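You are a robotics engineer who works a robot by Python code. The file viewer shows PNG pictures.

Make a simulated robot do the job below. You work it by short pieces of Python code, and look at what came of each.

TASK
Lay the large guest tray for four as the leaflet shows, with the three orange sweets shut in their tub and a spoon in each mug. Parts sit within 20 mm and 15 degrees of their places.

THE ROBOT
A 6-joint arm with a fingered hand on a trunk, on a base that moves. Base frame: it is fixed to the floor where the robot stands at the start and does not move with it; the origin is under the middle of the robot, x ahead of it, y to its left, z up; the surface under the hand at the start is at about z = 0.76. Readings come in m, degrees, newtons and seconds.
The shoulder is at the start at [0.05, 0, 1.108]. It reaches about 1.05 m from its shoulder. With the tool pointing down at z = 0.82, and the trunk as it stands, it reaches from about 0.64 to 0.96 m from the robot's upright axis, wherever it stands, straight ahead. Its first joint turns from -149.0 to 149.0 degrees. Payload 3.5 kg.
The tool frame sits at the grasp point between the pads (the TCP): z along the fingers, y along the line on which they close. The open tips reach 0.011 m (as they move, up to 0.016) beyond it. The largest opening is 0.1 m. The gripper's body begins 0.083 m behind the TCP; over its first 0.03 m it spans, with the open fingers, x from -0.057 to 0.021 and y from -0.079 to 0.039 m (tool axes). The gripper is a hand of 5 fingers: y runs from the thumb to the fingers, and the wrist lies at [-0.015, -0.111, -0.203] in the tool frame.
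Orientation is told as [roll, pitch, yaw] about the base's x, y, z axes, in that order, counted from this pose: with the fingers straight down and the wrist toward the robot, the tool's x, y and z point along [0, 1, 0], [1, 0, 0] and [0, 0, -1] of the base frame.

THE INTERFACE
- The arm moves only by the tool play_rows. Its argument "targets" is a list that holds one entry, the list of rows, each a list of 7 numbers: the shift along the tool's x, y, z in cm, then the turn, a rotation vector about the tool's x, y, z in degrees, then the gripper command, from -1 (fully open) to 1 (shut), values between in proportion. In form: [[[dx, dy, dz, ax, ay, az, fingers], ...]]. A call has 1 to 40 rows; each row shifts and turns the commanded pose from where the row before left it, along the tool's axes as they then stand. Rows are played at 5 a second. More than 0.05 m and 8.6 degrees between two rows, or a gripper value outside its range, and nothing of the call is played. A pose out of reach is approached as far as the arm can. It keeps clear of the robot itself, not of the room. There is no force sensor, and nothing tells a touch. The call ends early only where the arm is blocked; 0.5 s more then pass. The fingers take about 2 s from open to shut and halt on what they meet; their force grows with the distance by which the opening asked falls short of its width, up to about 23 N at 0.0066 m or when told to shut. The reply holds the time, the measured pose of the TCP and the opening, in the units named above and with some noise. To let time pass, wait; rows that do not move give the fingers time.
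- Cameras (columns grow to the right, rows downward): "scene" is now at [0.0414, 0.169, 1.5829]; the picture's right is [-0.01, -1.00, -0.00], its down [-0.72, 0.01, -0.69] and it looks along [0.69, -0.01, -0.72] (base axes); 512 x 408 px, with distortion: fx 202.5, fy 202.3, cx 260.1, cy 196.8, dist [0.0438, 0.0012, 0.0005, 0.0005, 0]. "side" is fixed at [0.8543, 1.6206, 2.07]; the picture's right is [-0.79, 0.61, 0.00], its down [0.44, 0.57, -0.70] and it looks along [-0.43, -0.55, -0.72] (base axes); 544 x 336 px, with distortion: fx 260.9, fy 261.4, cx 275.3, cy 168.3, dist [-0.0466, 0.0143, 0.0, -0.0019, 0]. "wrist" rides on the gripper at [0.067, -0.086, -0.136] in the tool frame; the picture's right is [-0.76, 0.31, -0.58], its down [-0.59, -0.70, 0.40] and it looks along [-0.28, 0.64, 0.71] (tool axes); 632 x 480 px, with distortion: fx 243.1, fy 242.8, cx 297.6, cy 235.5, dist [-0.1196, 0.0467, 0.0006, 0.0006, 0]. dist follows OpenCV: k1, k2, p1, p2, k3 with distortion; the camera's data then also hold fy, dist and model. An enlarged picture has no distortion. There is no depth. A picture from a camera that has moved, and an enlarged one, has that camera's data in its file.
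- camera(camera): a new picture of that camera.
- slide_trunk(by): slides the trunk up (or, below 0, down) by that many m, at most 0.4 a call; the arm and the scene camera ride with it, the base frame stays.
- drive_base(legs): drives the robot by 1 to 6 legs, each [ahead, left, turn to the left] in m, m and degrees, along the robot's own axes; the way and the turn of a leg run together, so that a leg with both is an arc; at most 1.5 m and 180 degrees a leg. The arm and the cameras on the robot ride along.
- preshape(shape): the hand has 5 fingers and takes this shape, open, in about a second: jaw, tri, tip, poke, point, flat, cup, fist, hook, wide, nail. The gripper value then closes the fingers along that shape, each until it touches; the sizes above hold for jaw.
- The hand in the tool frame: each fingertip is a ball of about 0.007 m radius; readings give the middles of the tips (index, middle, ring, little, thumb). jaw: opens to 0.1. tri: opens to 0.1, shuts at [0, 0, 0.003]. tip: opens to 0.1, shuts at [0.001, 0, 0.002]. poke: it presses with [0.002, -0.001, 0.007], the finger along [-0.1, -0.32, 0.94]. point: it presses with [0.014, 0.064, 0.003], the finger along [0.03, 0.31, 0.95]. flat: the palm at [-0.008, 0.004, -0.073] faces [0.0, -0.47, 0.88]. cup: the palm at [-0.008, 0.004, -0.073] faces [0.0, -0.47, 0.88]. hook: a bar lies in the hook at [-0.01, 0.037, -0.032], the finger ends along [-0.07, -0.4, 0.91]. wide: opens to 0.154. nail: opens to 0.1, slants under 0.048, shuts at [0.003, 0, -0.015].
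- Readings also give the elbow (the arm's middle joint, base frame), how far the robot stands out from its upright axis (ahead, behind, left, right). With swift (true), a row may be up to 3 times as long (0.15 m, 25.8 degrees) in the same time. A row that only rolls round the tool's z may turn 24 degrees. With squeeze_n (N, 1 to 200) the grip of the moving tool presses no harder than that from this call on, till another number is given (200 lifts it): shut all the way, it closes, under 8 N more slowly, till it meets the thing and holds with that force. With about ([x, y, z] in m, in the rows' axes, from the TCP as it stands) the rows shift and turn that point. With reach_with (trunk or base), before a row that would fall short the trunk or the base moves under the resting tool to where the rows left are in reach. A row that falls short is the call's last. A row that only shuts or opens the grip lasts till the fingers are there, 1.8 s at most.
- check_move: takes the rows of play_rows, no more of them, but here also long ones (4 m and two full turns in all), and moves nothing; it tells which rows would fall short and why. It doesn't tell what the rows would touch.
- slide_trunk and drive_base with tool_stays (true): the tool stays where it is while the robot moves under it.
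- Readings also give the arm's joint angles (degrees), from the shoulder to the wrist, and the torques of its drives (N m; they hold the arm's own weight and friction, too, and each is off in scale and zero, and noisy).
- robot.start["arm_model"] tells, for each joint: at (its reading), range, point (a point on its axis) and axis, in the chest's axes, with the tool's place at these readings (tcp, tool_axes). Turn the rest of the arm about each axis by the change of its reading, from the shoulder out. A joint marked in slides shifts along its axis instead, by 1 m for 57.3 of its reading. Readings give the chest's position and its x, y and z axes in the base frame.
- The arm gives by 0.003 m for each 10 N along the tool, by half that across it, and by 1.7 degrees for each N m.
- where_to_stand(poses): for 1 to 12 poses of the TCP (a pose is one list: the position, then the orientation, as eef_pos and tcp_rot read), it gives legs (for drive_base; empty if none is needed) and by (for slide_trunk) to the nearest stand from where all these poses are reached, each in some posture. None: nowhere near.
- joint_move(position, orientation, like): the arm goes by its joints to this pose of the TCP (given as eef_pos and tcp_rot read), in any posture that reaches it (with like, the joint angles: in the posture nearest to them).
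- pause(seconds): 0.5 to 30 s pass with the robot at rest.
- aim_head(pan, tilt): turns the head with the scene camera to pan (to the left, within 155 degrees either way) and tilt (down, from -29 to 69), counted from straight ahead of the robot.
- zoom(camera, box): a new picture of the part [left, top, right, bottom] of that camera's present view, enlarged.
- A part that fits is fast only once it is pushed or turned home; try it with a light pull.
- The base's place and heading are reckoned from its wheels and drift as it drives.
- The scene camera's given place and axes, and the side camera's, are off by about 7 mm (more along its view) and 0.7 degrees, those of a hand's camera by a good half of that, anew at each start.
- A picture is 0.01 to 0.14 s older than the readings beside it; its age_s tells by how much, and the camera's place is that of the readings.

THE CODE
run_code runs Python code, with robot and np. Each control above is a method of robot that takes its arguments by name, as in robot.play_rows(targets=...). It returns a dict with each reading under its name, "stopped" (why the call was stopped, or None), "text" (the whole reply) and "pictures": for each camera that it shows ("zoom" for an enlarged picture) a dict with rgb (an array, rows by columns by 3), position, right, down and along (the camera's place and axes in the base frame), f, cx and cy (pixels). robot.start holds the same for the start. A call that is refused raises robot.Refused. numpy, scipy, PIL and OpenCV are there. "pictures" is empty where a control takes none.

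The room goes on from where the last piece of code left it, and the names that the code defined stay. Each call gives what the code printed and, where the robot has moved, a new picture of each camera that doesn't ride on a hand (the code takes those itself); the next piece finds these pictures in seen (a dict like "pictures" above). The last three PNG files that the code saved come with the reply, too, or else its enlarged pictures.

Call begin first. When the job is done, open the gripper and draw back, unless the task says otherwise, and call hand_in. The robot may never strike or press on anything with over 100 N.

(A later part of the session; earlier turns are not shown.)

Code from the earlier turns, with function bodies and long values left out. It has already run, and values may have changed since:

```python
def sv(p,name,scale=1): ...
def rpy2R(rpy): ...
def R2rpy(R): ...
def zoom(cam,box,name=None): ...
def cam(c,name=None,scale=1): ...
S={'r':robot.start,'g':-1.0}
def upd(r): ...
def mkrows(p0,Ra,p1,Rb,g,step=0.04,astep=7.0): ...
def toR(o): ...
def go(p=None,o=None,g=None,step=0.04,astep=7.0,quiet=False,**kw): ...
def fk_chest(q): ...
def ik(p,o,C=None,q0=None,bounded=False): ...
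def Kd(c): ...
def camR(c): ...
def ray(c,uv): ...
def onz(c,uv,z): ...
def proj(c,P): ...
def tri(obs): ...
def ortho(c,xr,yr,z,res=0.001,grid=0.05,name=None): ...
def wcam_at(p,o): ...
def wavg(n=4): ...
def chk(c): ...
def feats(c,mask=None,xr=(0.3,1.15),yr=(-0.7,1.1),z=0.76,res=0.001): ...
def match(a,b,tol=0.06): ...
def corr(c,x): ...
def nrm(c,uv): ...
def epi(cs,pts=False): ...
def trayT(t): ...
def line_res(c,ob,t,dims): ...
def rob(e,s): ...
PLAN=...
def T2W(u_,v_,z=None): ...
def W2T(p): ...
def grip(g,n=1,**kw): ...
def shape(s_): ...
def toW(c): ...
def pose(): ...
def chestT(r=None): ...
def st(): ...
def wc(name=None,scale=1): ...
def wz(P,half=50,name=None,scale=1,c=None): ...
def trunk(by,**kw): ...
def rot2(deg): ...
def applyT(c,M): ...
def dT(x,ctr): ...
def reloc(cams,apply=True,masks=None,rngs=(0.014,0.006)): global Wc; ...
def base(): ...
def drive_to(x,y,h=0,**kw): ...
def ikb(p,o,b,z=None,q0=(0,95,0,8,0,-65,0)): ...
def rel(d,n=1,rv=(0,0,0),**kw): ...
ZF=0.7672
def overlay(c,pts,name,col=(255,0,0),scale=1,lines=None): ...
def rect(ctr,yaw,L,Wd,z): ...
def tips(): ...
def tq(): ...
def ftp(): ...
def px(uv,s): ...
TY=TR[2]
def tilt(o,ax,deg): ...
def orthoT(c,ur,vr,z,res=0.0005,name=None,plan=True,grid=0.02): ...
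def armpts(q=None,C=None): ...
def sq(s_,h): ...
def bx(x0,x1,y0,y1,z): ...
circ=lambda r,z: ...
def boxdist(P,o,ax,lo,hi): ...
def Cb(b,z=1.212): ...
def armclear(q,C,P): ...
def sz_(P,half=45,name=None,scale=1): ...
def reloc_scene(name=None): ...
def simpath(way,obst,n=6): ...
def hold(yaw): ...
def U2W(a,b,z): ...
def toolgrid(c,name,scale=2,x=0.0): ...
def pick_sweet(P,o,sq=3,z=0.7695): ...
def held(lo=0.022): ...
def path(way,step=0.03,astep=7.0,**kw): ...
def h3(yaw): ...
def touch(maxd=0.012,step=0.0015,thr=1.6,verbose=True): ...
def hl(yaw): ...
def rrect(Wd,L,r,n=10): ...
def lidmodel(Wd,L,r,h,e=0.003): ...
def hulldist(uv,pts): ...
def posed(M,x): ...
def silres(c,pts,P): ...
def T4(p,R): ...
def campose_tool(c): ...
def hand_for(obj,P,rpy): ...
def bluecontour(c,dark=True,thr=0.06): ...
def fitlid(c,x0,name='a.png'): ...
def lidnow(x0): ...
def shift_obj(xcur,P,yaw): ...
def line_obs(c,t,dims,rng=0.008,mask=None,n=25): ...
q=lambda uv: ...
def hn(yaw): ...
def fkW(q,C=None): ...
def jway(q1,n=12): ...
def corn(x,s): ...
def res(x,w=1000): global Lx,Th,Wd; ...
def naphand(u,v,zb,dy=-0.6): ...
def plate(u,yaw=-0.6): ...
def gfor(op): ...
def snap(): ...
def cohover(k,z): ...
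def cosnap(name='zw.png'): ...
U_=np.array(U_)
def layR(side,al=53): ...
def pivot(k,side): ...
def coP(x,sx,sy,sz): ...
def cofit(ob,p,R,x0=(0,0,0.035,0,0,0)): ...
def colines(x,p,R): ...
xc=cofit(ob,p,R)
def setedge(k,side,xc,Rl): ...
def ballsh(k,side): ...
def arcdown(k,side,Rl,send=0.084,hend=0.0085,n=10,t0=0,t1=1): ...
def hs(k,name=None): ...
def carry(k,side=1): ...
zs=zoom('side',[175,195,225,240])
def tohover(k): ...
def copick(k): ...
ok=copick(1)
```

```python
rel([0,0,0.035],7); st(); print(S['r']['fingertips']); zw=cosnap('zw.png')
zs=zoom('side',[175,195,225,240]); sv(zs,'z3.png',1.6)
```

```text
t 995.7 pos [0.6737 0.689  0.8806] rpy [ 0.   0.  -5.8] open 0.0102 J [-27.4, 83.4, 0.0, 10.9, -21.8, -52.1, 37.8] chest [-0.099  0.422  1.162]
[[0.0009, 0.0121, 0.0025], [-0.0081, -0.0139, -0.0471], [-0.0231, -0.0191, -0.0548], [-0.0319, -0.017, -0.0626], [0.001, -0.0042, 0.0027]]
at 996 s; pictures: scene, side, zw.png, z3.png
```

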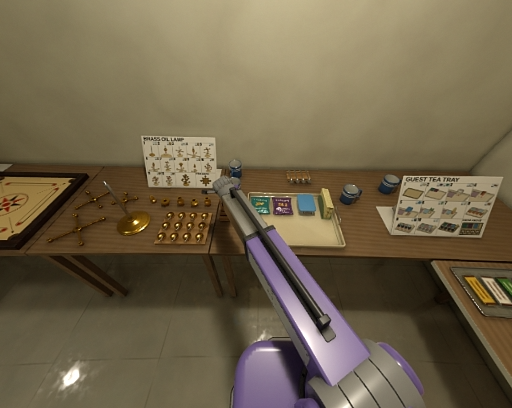

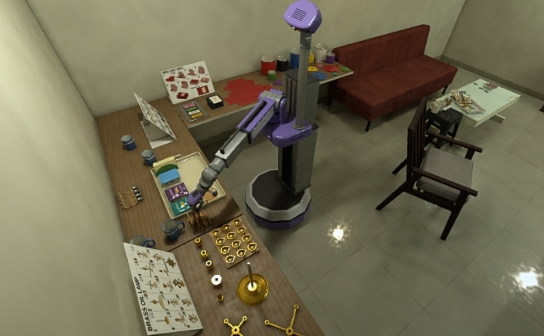

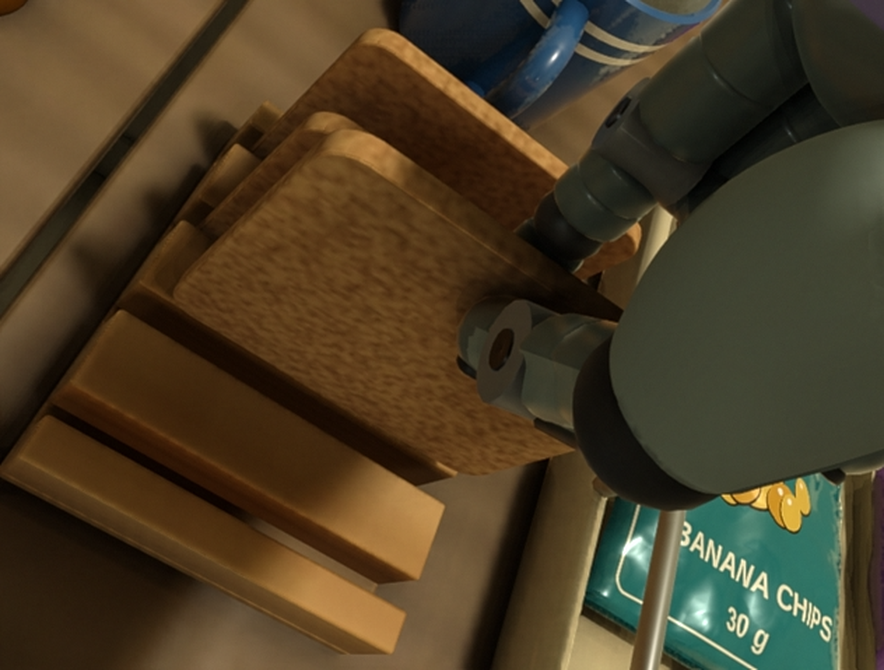

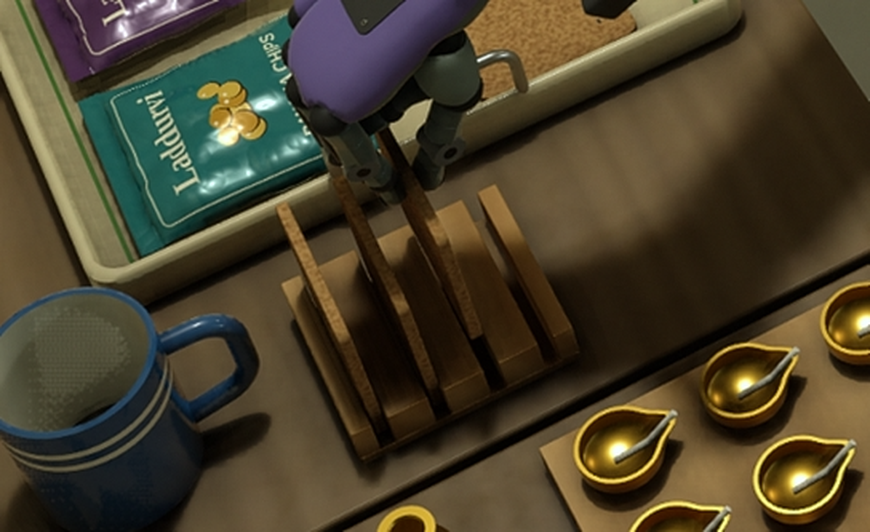

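```python
zs,zw,Rl=carry('c2')
```

```text
path ok True end q [  2.3  76.4   0.    7.1   0.1 -76.4  88.8] {'leaf': 0.402, 'mug': 0.539, 'wall': 0.335}
t 1003.7 pos [0.5531 0.4262 0.8534] rpy [ -0.1  36.9 -95.1] open 0.0102 J [-1.7, 82.2, 0.0, 6.4, -0.1, -82.3, 92.8] chest [-0.099  0.421  1.162]
at 1004 s; pictures: scene, side, zs.png, zw.png
```

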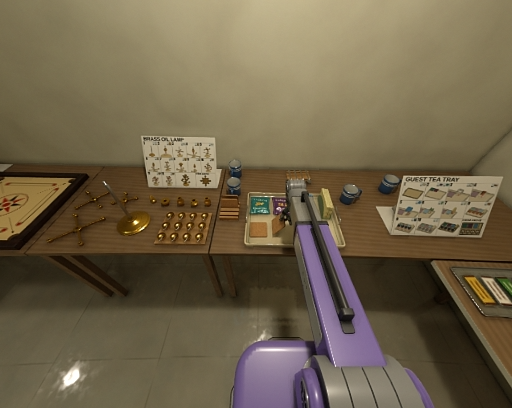

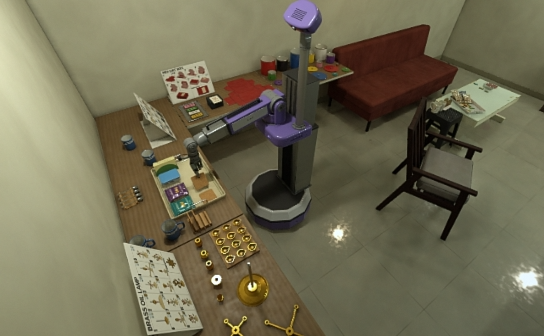

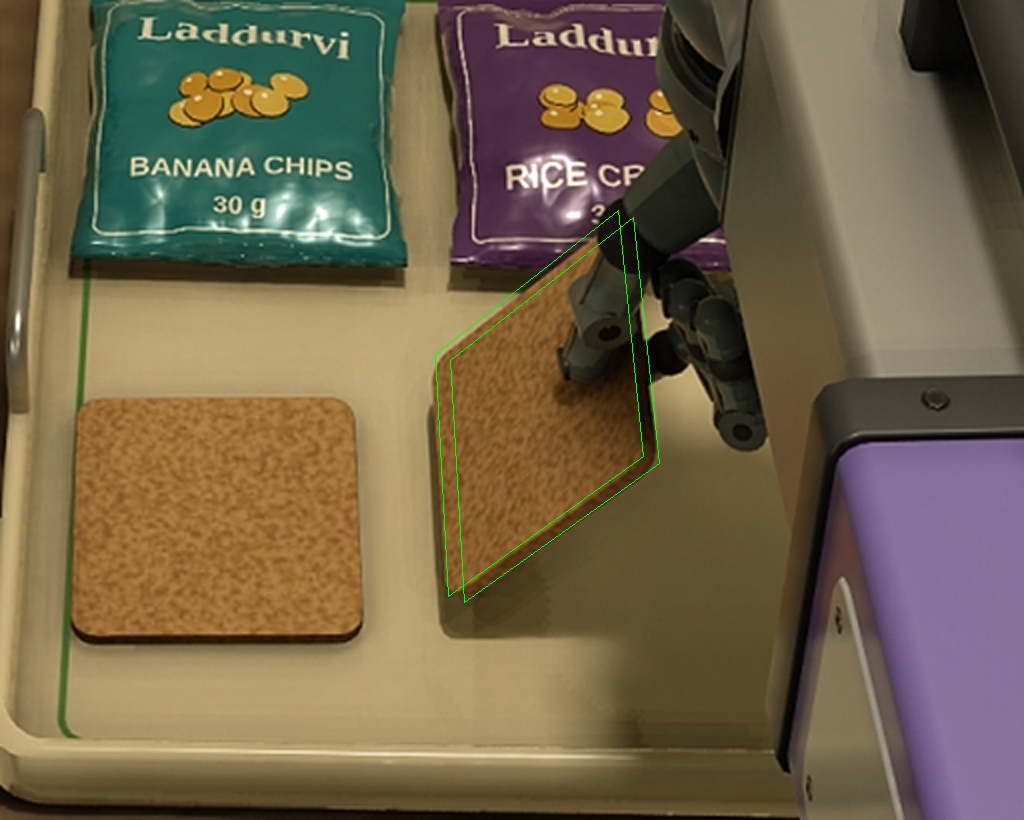

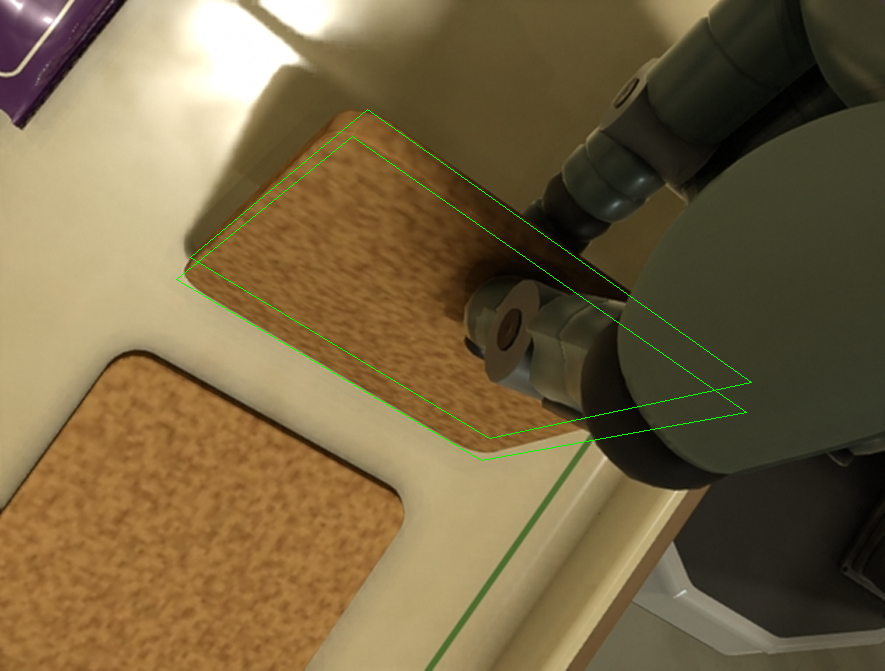

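```python
def pivot(k,side): 
    u,v=PLAN[k]; return T2W(u-side*0.041,v,ZF)
def lay(k,side,Rl,xc):
    setedge(k,side,xc,Rl); i0=hs(k)
    grip(gfor(0.034),1); grip(gfor(0.034),1); print(S['r']['opening'],np.round(ballsh(k,side),4))
    assert S['r']['opening']>0.025
    arcdown(k,side,Rl,send=0.082,hend=0.0095,n=12); i1=hs(k)
    rel(U_*side*0.016,5); i2=hs(k)
    sv(np.hstack([i0,i1,i2]),'zs.png'); cosnap()
lay('c2',1,Rl,xc)
```

```text
t 1005.4 pos [0.5511 0.4224 0.8321] rpy [ -0.1  36.9 -95.1] open 0.0102 J [-1.3, 80.3, 0.0, 6.5, -0.1, -80.3, 92.5] chest [-0.1    0.421  1.162]
[-0.75, 10.66, 0.49, -6.13, 0.32, 0.03, -0.19]
0.0328 [0.0583 0.0459]
t 1010.5 pos [0.5506 0.3994 0.794 ] rpy [  0.   37.1 -94.6] open 0.033 J [1.1, 76.7, 0.0, 6.9, 0.1, -76.6, 89.7] chest [-0.099  0.421  1.162]
ball [0.081  0.0086] [-0.16, 11.29, 0.31, -8.07, -0.06, 0.16, -0.06]
at 1012 s; pictures: scene, side, zs.png, zw.png
```

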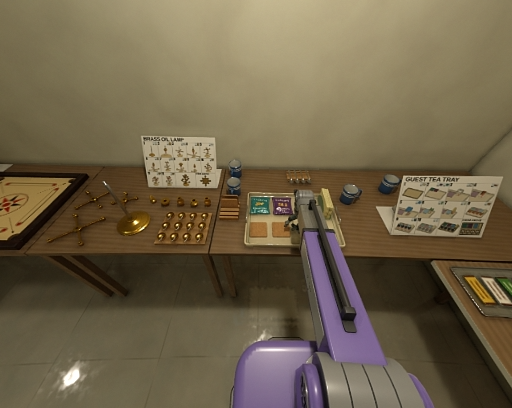

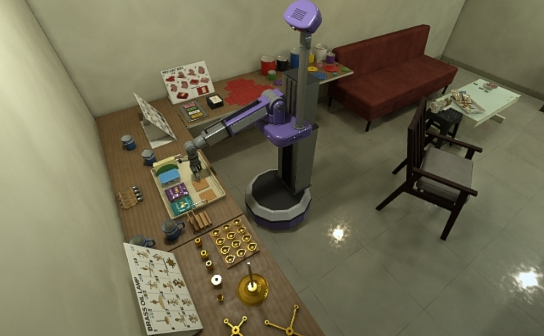

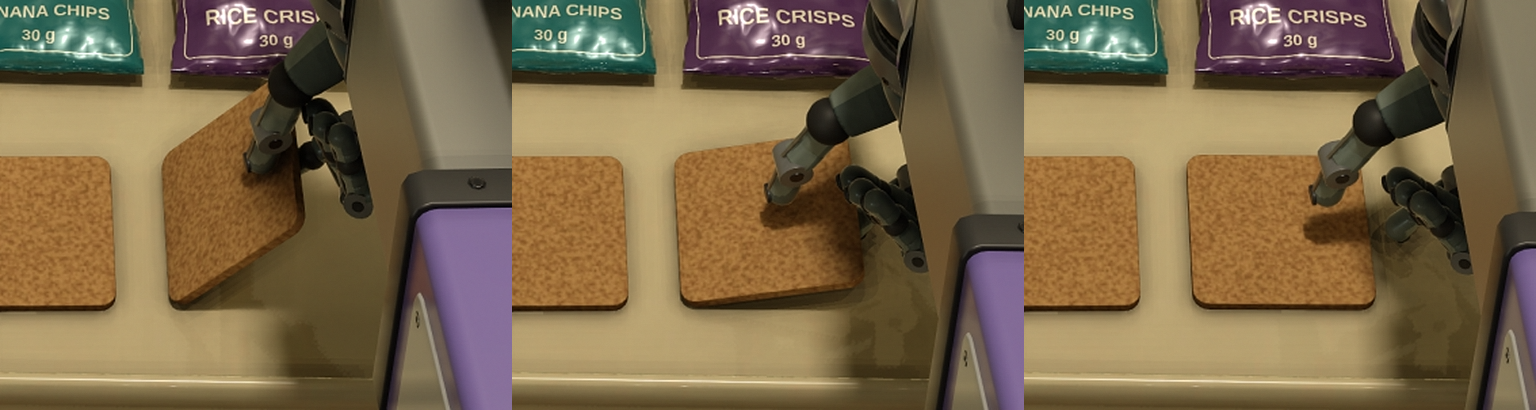

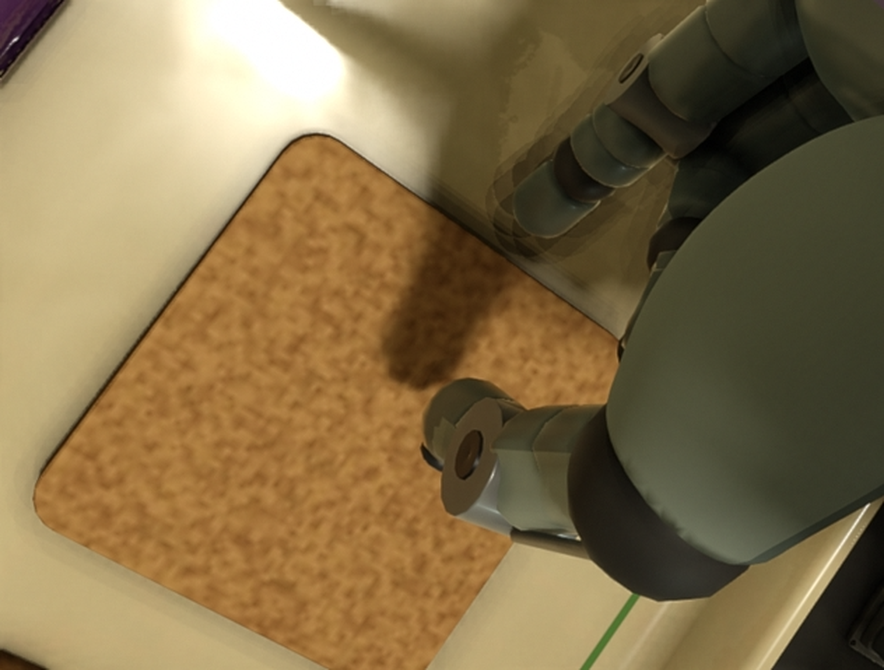

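```python
def nextco(k):
    rel([0,0,0.08],3); p,R=pose()
    go([p[0],p[1]+0.03,0.92],[0,0,-45])
    shape('tip'); grip(gfor(0.017),1,squeeze_n=12); grip(gfor(0.017),1)
    tohover(k)
    go(*cohover(k,0.845),step=0.006); print(S['r']['joint torques'])
    grip(1,1,squeeze_n=10); grip(1,3); f=np.array(S['r']['fingertips']); print('open',S['r']['time'],S['r']['opening'],f[0],f[4])
    cosnap('zw0.png')
    if f[0,1]-f[4,1]<0.0205:
        rel([0,0,0.035],7); st(); cosnap('zw.png')
nextco(2)
```

```text
t 1015.2 pos [0.549  0.4148 0.9198] rpy [  0.2   0.2 -45. ] open 0.0329 J [-11.0, 85.7, 0.0, 2.0, -31.4, -64.5, 60.6] chest [-0.1    0.421  1.162]
t 1021.6 pos [0.7043 0.6871 0.908 ] rpy [ 0.2  0.1 -5.8] open 0.0173 J [-26.2, 86.0, 0.0, 12.3, -20.3, -54.1, 35.5] chest [-0.099  0.422  1.162]
t 1022.9 pos [0.7    0.6849 0.8702] rpy [-0.4  0.1 -5.8] open 0.0173 J [-26.3, 82.8, 0.0, 12.4, -21.7, -51.4, 37.0] chest [-0.099  0.422  1.162]
open 0.0173 [0.0003, 0.0147, 0.0035] [0.0005, -0.0176, 0.003]
t 1024.4 pos [0.7022 0.6876 0.8443] rpy [ 0.1 -0.3 -5.7] open 0.0173 J [-26.4, 80.6, 0.0, 12.7, -22.3, -48.9, 38.4] chest [-0.099  0.422  1.162]
[0.5, 14.34, 0.37, -5.65, -0.38, 1.07, -0.12]
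open 1026.9 0.0121 [0.0009 0.0134 0.0029] [ 0.0007 -0.0037  0.0019]
t 1028.7 pos [0.7015 0.6866 0.8799] rpy [ 0.1 -0.3 -5.7] open 0.004 J [-26.4, 83.5, 0.0, 12.3, -21.4, -51.5, 36.9] chest [-0.099  0.422  1.162]
at 1029 s; pictures: scene, side, zw0.png, zw.png
```

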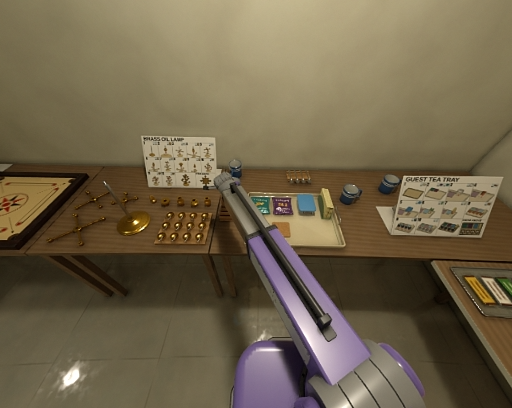

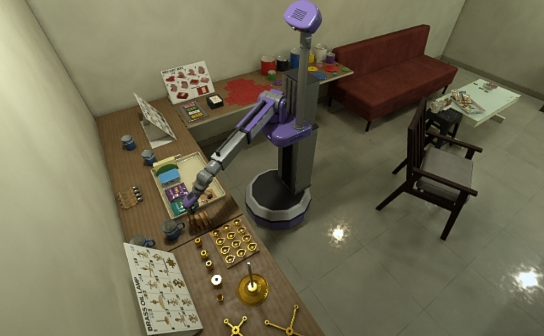

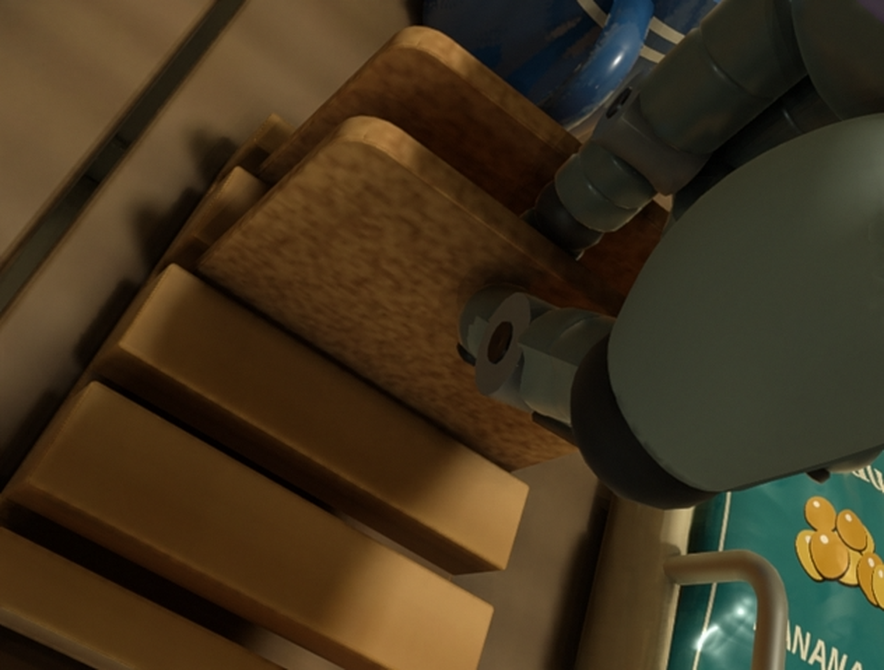

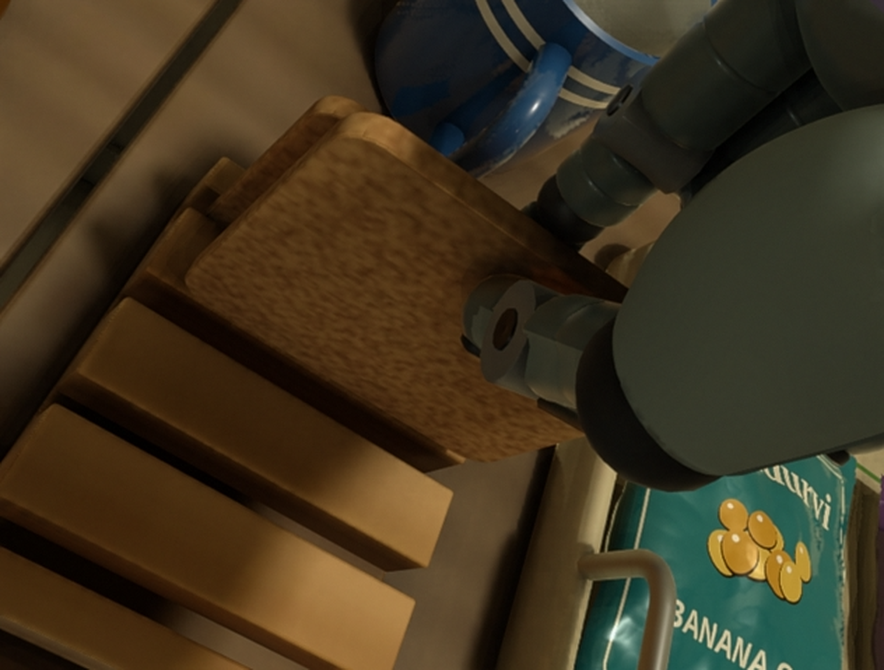

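```python
zs,zw,Rl=carry('c3')
```

```text
path ok True end q [ 13.4  76.7   0.    7.9   0.1 -76.7  77.7] {'leaf': 0.287, 'mug': 0.441, 'wall': 0.308}
t 1036.7 pos [0.542  0.313  0.8491] rpy [ -0.3  37.  -95.5] open 0.0039 J [9.5, 82.0, 0.0, 6.6, 0.0, -82.1, 81.9] chest [-0.1    0.42   1.162]
at 1037 s; pictures: scene, side, zs.png, zw.png
```

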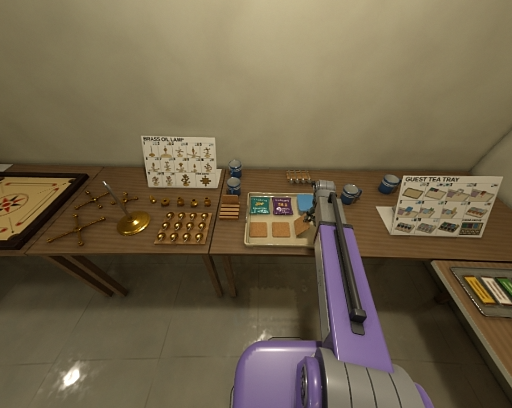

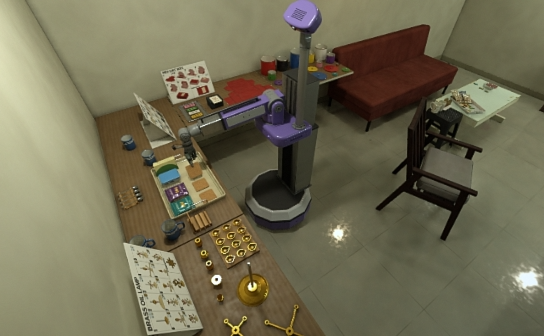

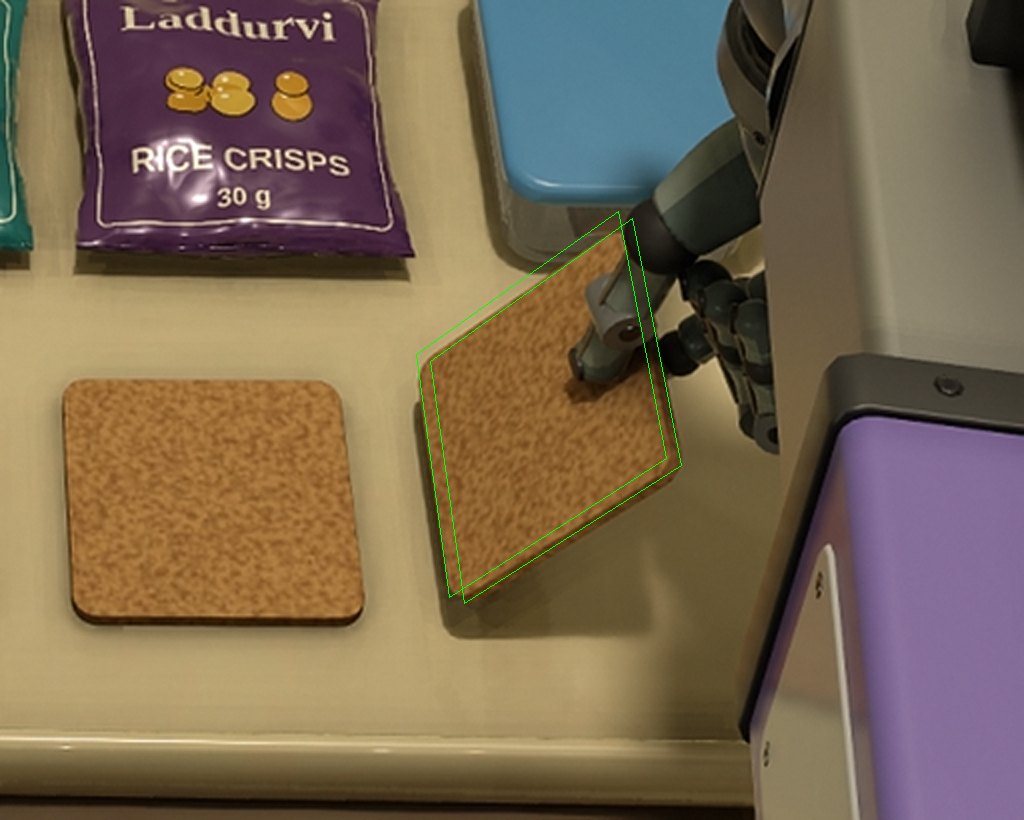

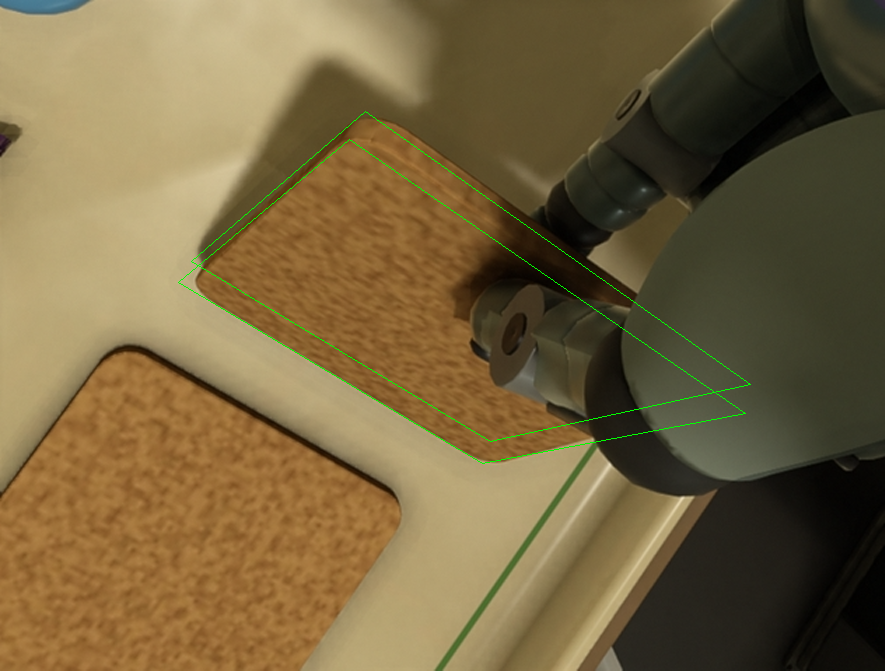

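```python
x3=xc.copy(); x3[2]+=0.002; x3[0]-=0.001; x3[1]+=0.001
lay('c3',1,Rl,x3)
```

```text
t 1038.2 pos [0.5436 0.3123 0.8329] rpy [  0.3  36.9 -94.6] open 0.0043 J [9.4, 80.4, 0.0, 6.8, 0.1, -80.2, 81.5] chest [-0.1    0.42   1.162]
[0.39, 11.91, 0.41, -5.54, 0.07, 0.15, -0.18]
0.0301 [0.0564 0.0476]
t 1043.0 pos [0.5429 0.2864 0.7958] rpy [ -0.1  37.2 -95.4] open 0.0301 J [12.0, 77.1, 0.0, 7.6, 0.3, -77.2, 79.4] chest [-0.1    0.42   1.162]
ball [0.0822 0.0106] [0.27, 12.13, 0.2, -8.29, 0.02, 0.23, -0.12]
at 1044 s; pictures: scene, side, zs.png, zw.png
```

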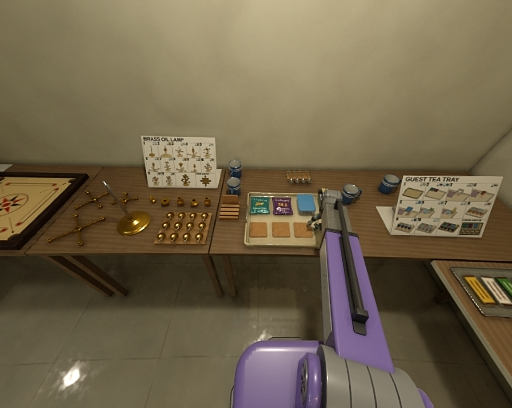

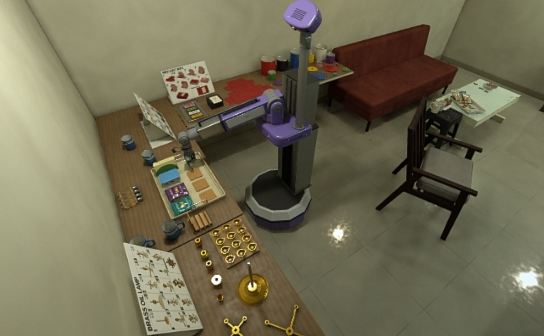

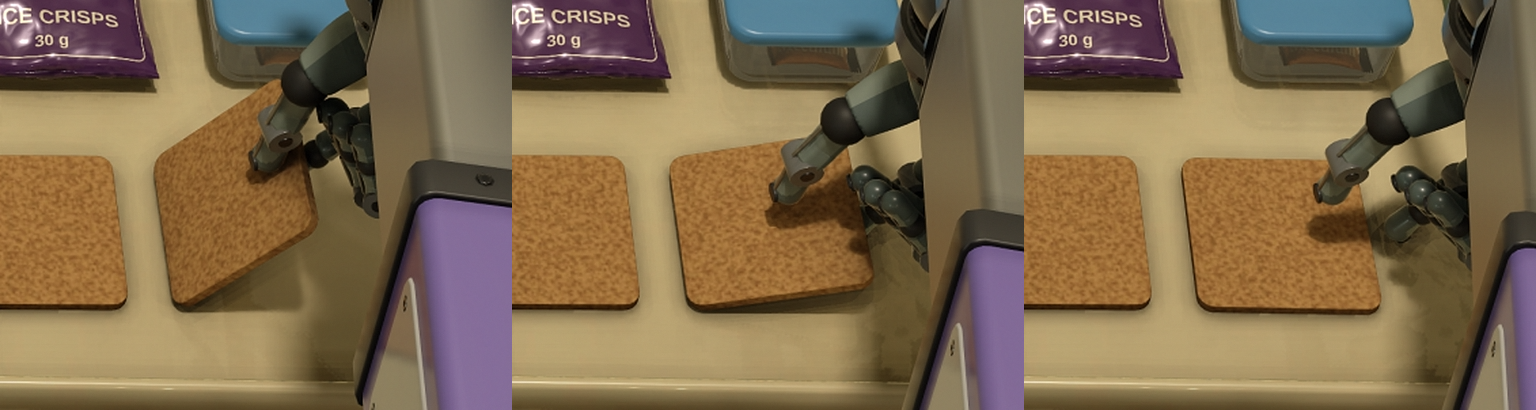

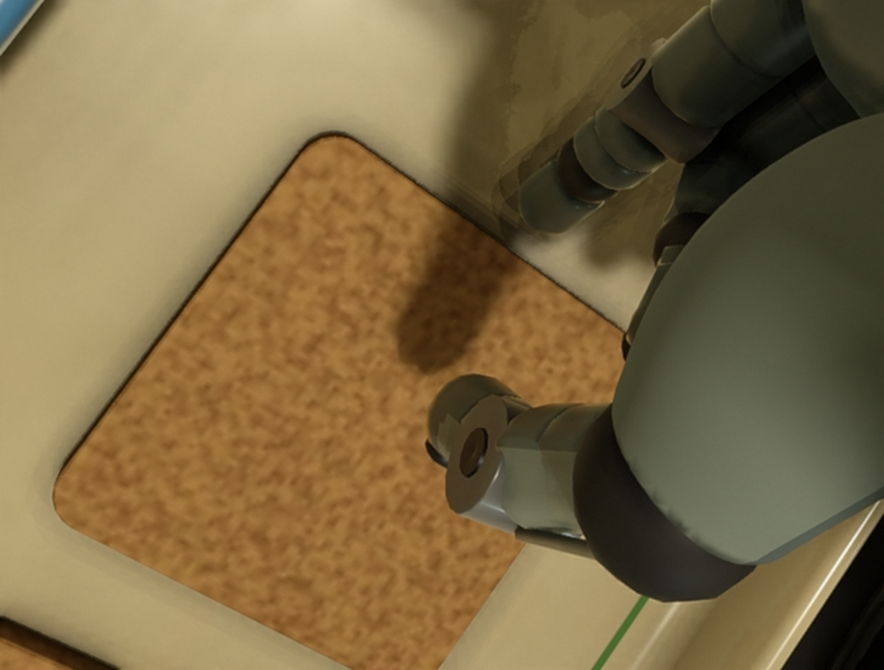

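```python
nextco(3)
zs=zoom('side',[175,195,225,240]); sv(zs,'z3.png',1.6)
```

```text
t 1048.1 pos [0.5405 0.3023 0.9195] rpy [  0.1  -0.2 -44.7] open 0.0301 J [1.6, 85.5, 0.0, 1.3, -26.6, -57.9, 48.0] chest [-0.1    0.421  1.162]
t 1055.0 pos [0.7298 0.6854 0.91  ] rpy [-0.3 -0.1 -5.9] open 0.016 J [-25.5, 86.1, 0.0, 13.7, -20.3, -54.0, 34.6] chest [-0.099  0.422  1.162]
t 1057.1 pos [0.7299 0.682  0.8664] rpy [ 0.3  0.1 -5.8] open 0.016 J [-25.1, 82.8, 0.0, 13.9, -20.3, -50.7, 35.7] chest [-0.099  0.422  1.162]
open 0.016 [0.0008, 0.0145, 0.0034] [0.0002, -0.0159, 0.0031]
t 1058.3 pos [0.7301 0.6841 0.8455] rpy [-0.3  0.2 -5.8] open 0.016 J [-25.4, 81.1, 0.0, 14.1, -21.5, -49.5, 36.7] chest [-0.099  0.422  1.162]
[0.61, 14.96, 0.45, -5.47, -0.28, 1.05, -0.06]
open 1061.4 0.0 [0.0017 0.01   0.0019] [ 0.0016 -0.007   0.0033]
t 1063.2 pos [0.7291 0.685  0.8813] rpy [-0.2  0.2 -6. ] open 0.0 J [-25.4, 83.9, 0.0, 13.8, -20.6, -52.1, 35.4] chest [-0.099  0.422  1.162]
at 1063 s; pictures: scene, side, zw0.png, zw.png, z3.png
```

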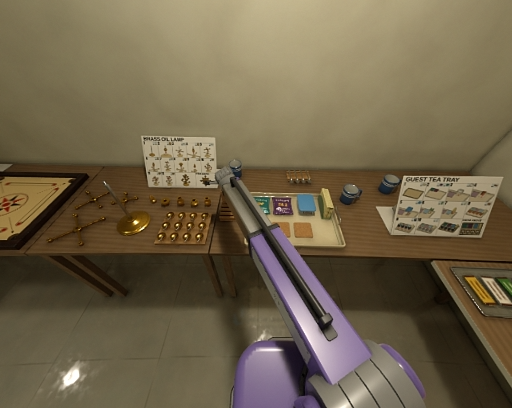

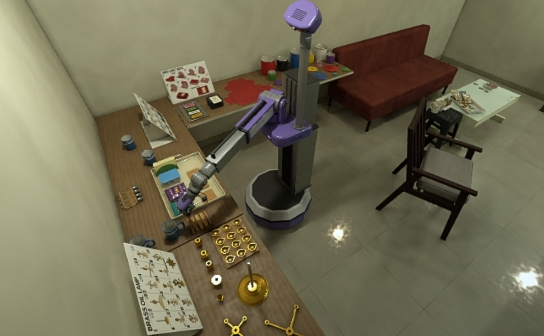

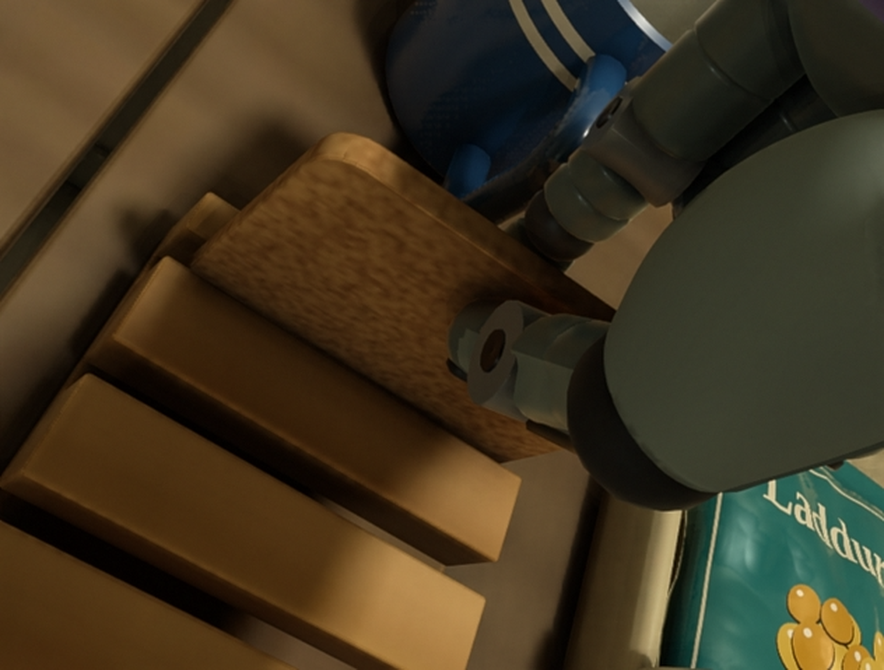

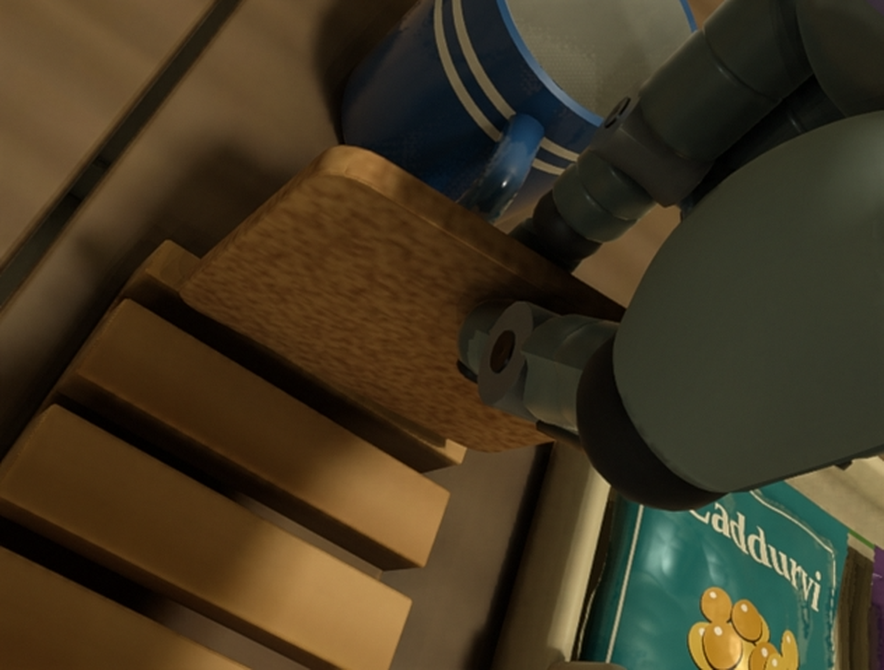

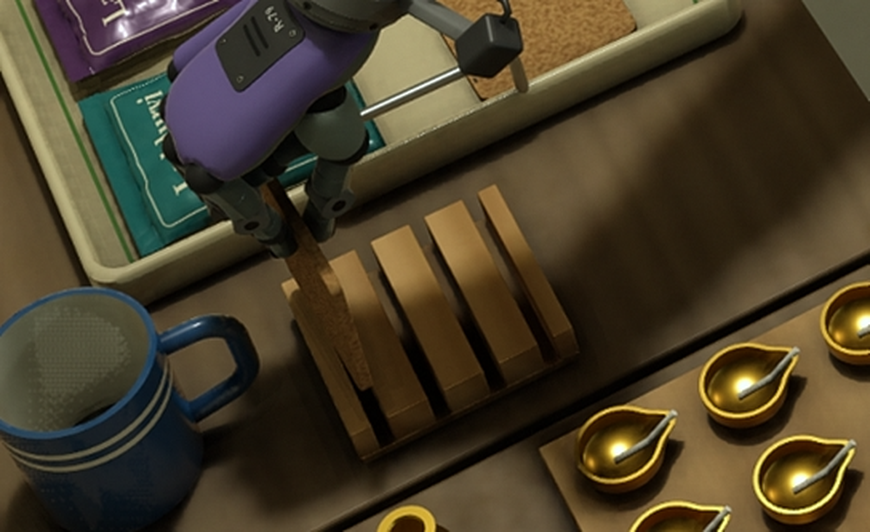

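```python
zs,zw,Rl=carry('c4',-1)
```

```text
path ok True end q [ 10.   77.    0.    8.8   0.1 -77.  -98.9] {'leaf': 0.198, 'mug': 0.408, 'wall': 0.279}
t 1071.8 pos [0.5349 0.1964 0.8472] rpy [-0.2 37.  84.8] open 0.0049 J [13.5, 82.3, 0.0, 8.9, 0.1, -82.1, -102.3] chest [-0.099  0.419  1.161]
at 1072 s; pictures: scene, side, zs.png, zw.png
```

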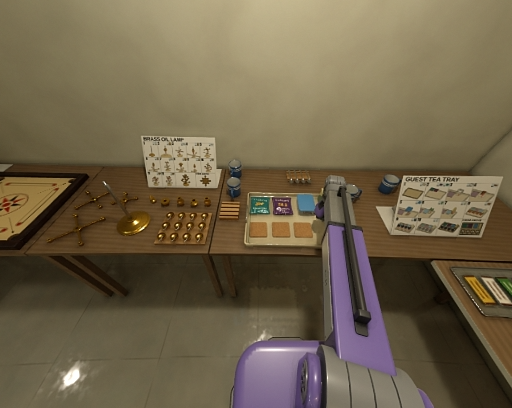

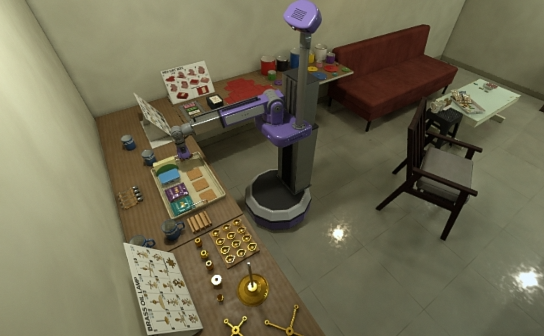

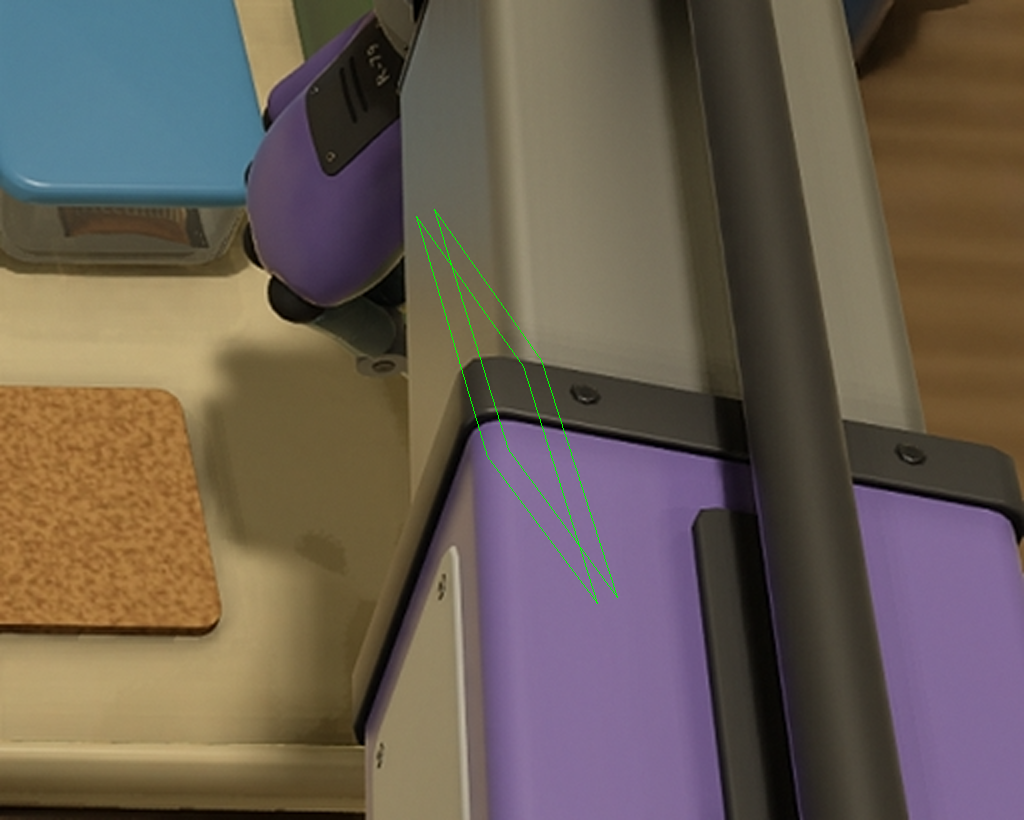

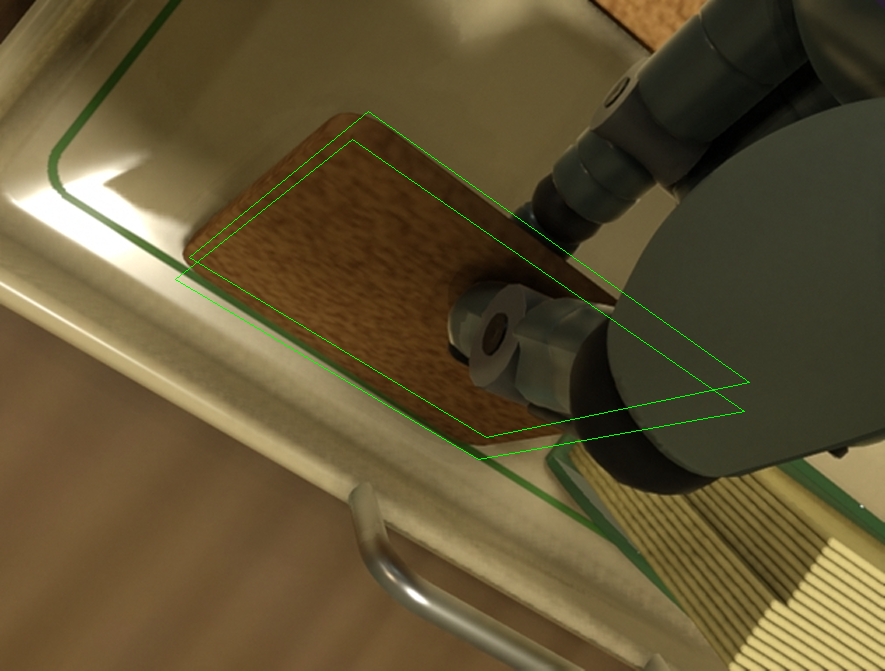

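```python
p,R=pose()
ob=[(zw,1.4,'bot',-1,[(205,278),(450,430)]),(zw,1.4,'xm',-1,[(500,444),(555,435)]),(zw,1.4,'xp',1,[(215,222),(320,125)]),(zw,1.4,'top',1,[(400,135),(600,292)])]
x4=cofit(ob,p,R,x0=xc); print(S['r']['fingertips'])
overlay(zw,[],'zw0.png',scale=1.4,lines=colines(x4,p,R))
for sx in(-1,1): print(np.round(W2T(p+R@coP(x4,sx,1,1)),4))
reloc([wc()],apply=False)
```

```text
centre [ 1.3  3.8 29.8] rot [-4.8 -0.8  0.1] res [-0.3  0.2  0.   0.4 -0.5  0.1  0.8 -0.8 -0.2]
[[0.0016, 0.009, 0.0029], [-0.0077, -0.0149, -0.048], [-0.0234, -0.0194, -0.056], [-0.032, -0.0171, -0.0638], [0.0008, -0.0064, 0.003]]
[ 0.2069 -0.0263  0.0153]
[ 0.2074 -0.1163  0.014 ]
reloc [-1.39 -1.95 -0.07] inliers R,L,back,front [8, 1, 1, 23] of 35 med 0.04
at 1072 s; pictures: zw0.png
```

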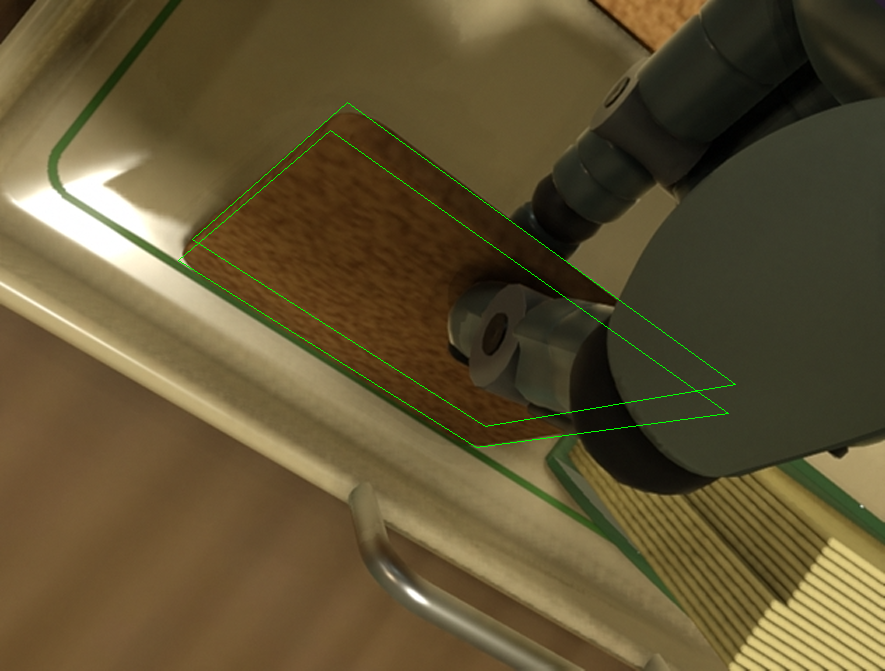

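```python
lay('c4',-1,Rl,x4)
rel([0,0,0.09],3)
go(T2W(0.05,-0.12,0.99),[0,0,TY+30])
cw=wc('w.png',1.5)
```

```text
t 1073.2 pos [0.5326 0.1941 0.8346] rpy [-0.1 36.9 84.9] open 0.0048 J [13.8, 81.1, 0.0, 8.9, 0.0, -81.0, -102.6] chest [-0.099  0.42   1.161]
[0.19, 12.54, 0.41, -5.64, -0.02, 0.09, -0.15]
0.0311 [0.052  0.0494]
t 1078.2 pos [0.535  0.224  0.7932] rpy [-0.1 37.1 84.8] open 0.0309 J [11.1, 77.4, 0.0, 9.1, 0.0, -77.3, -99.9] chest [-0.099  0.42   1.161]
ball [0.0822 0.0084] [0.11, 12.18, 0.53, -8.52, 0.13, 0.13, -0.19]
t 1083.3 pos [0.4974 0.318  0.9885] rpy [-0.3  0.8 26.5] open 0.0309 J [15.4, 93.8, 0.0, 0.2, 26.8, -68.8, -50.0] chest [-0.099  0.42   1.161]
at 1083 s; pictures: scene, side, zs.png, zw.png, w.png
```

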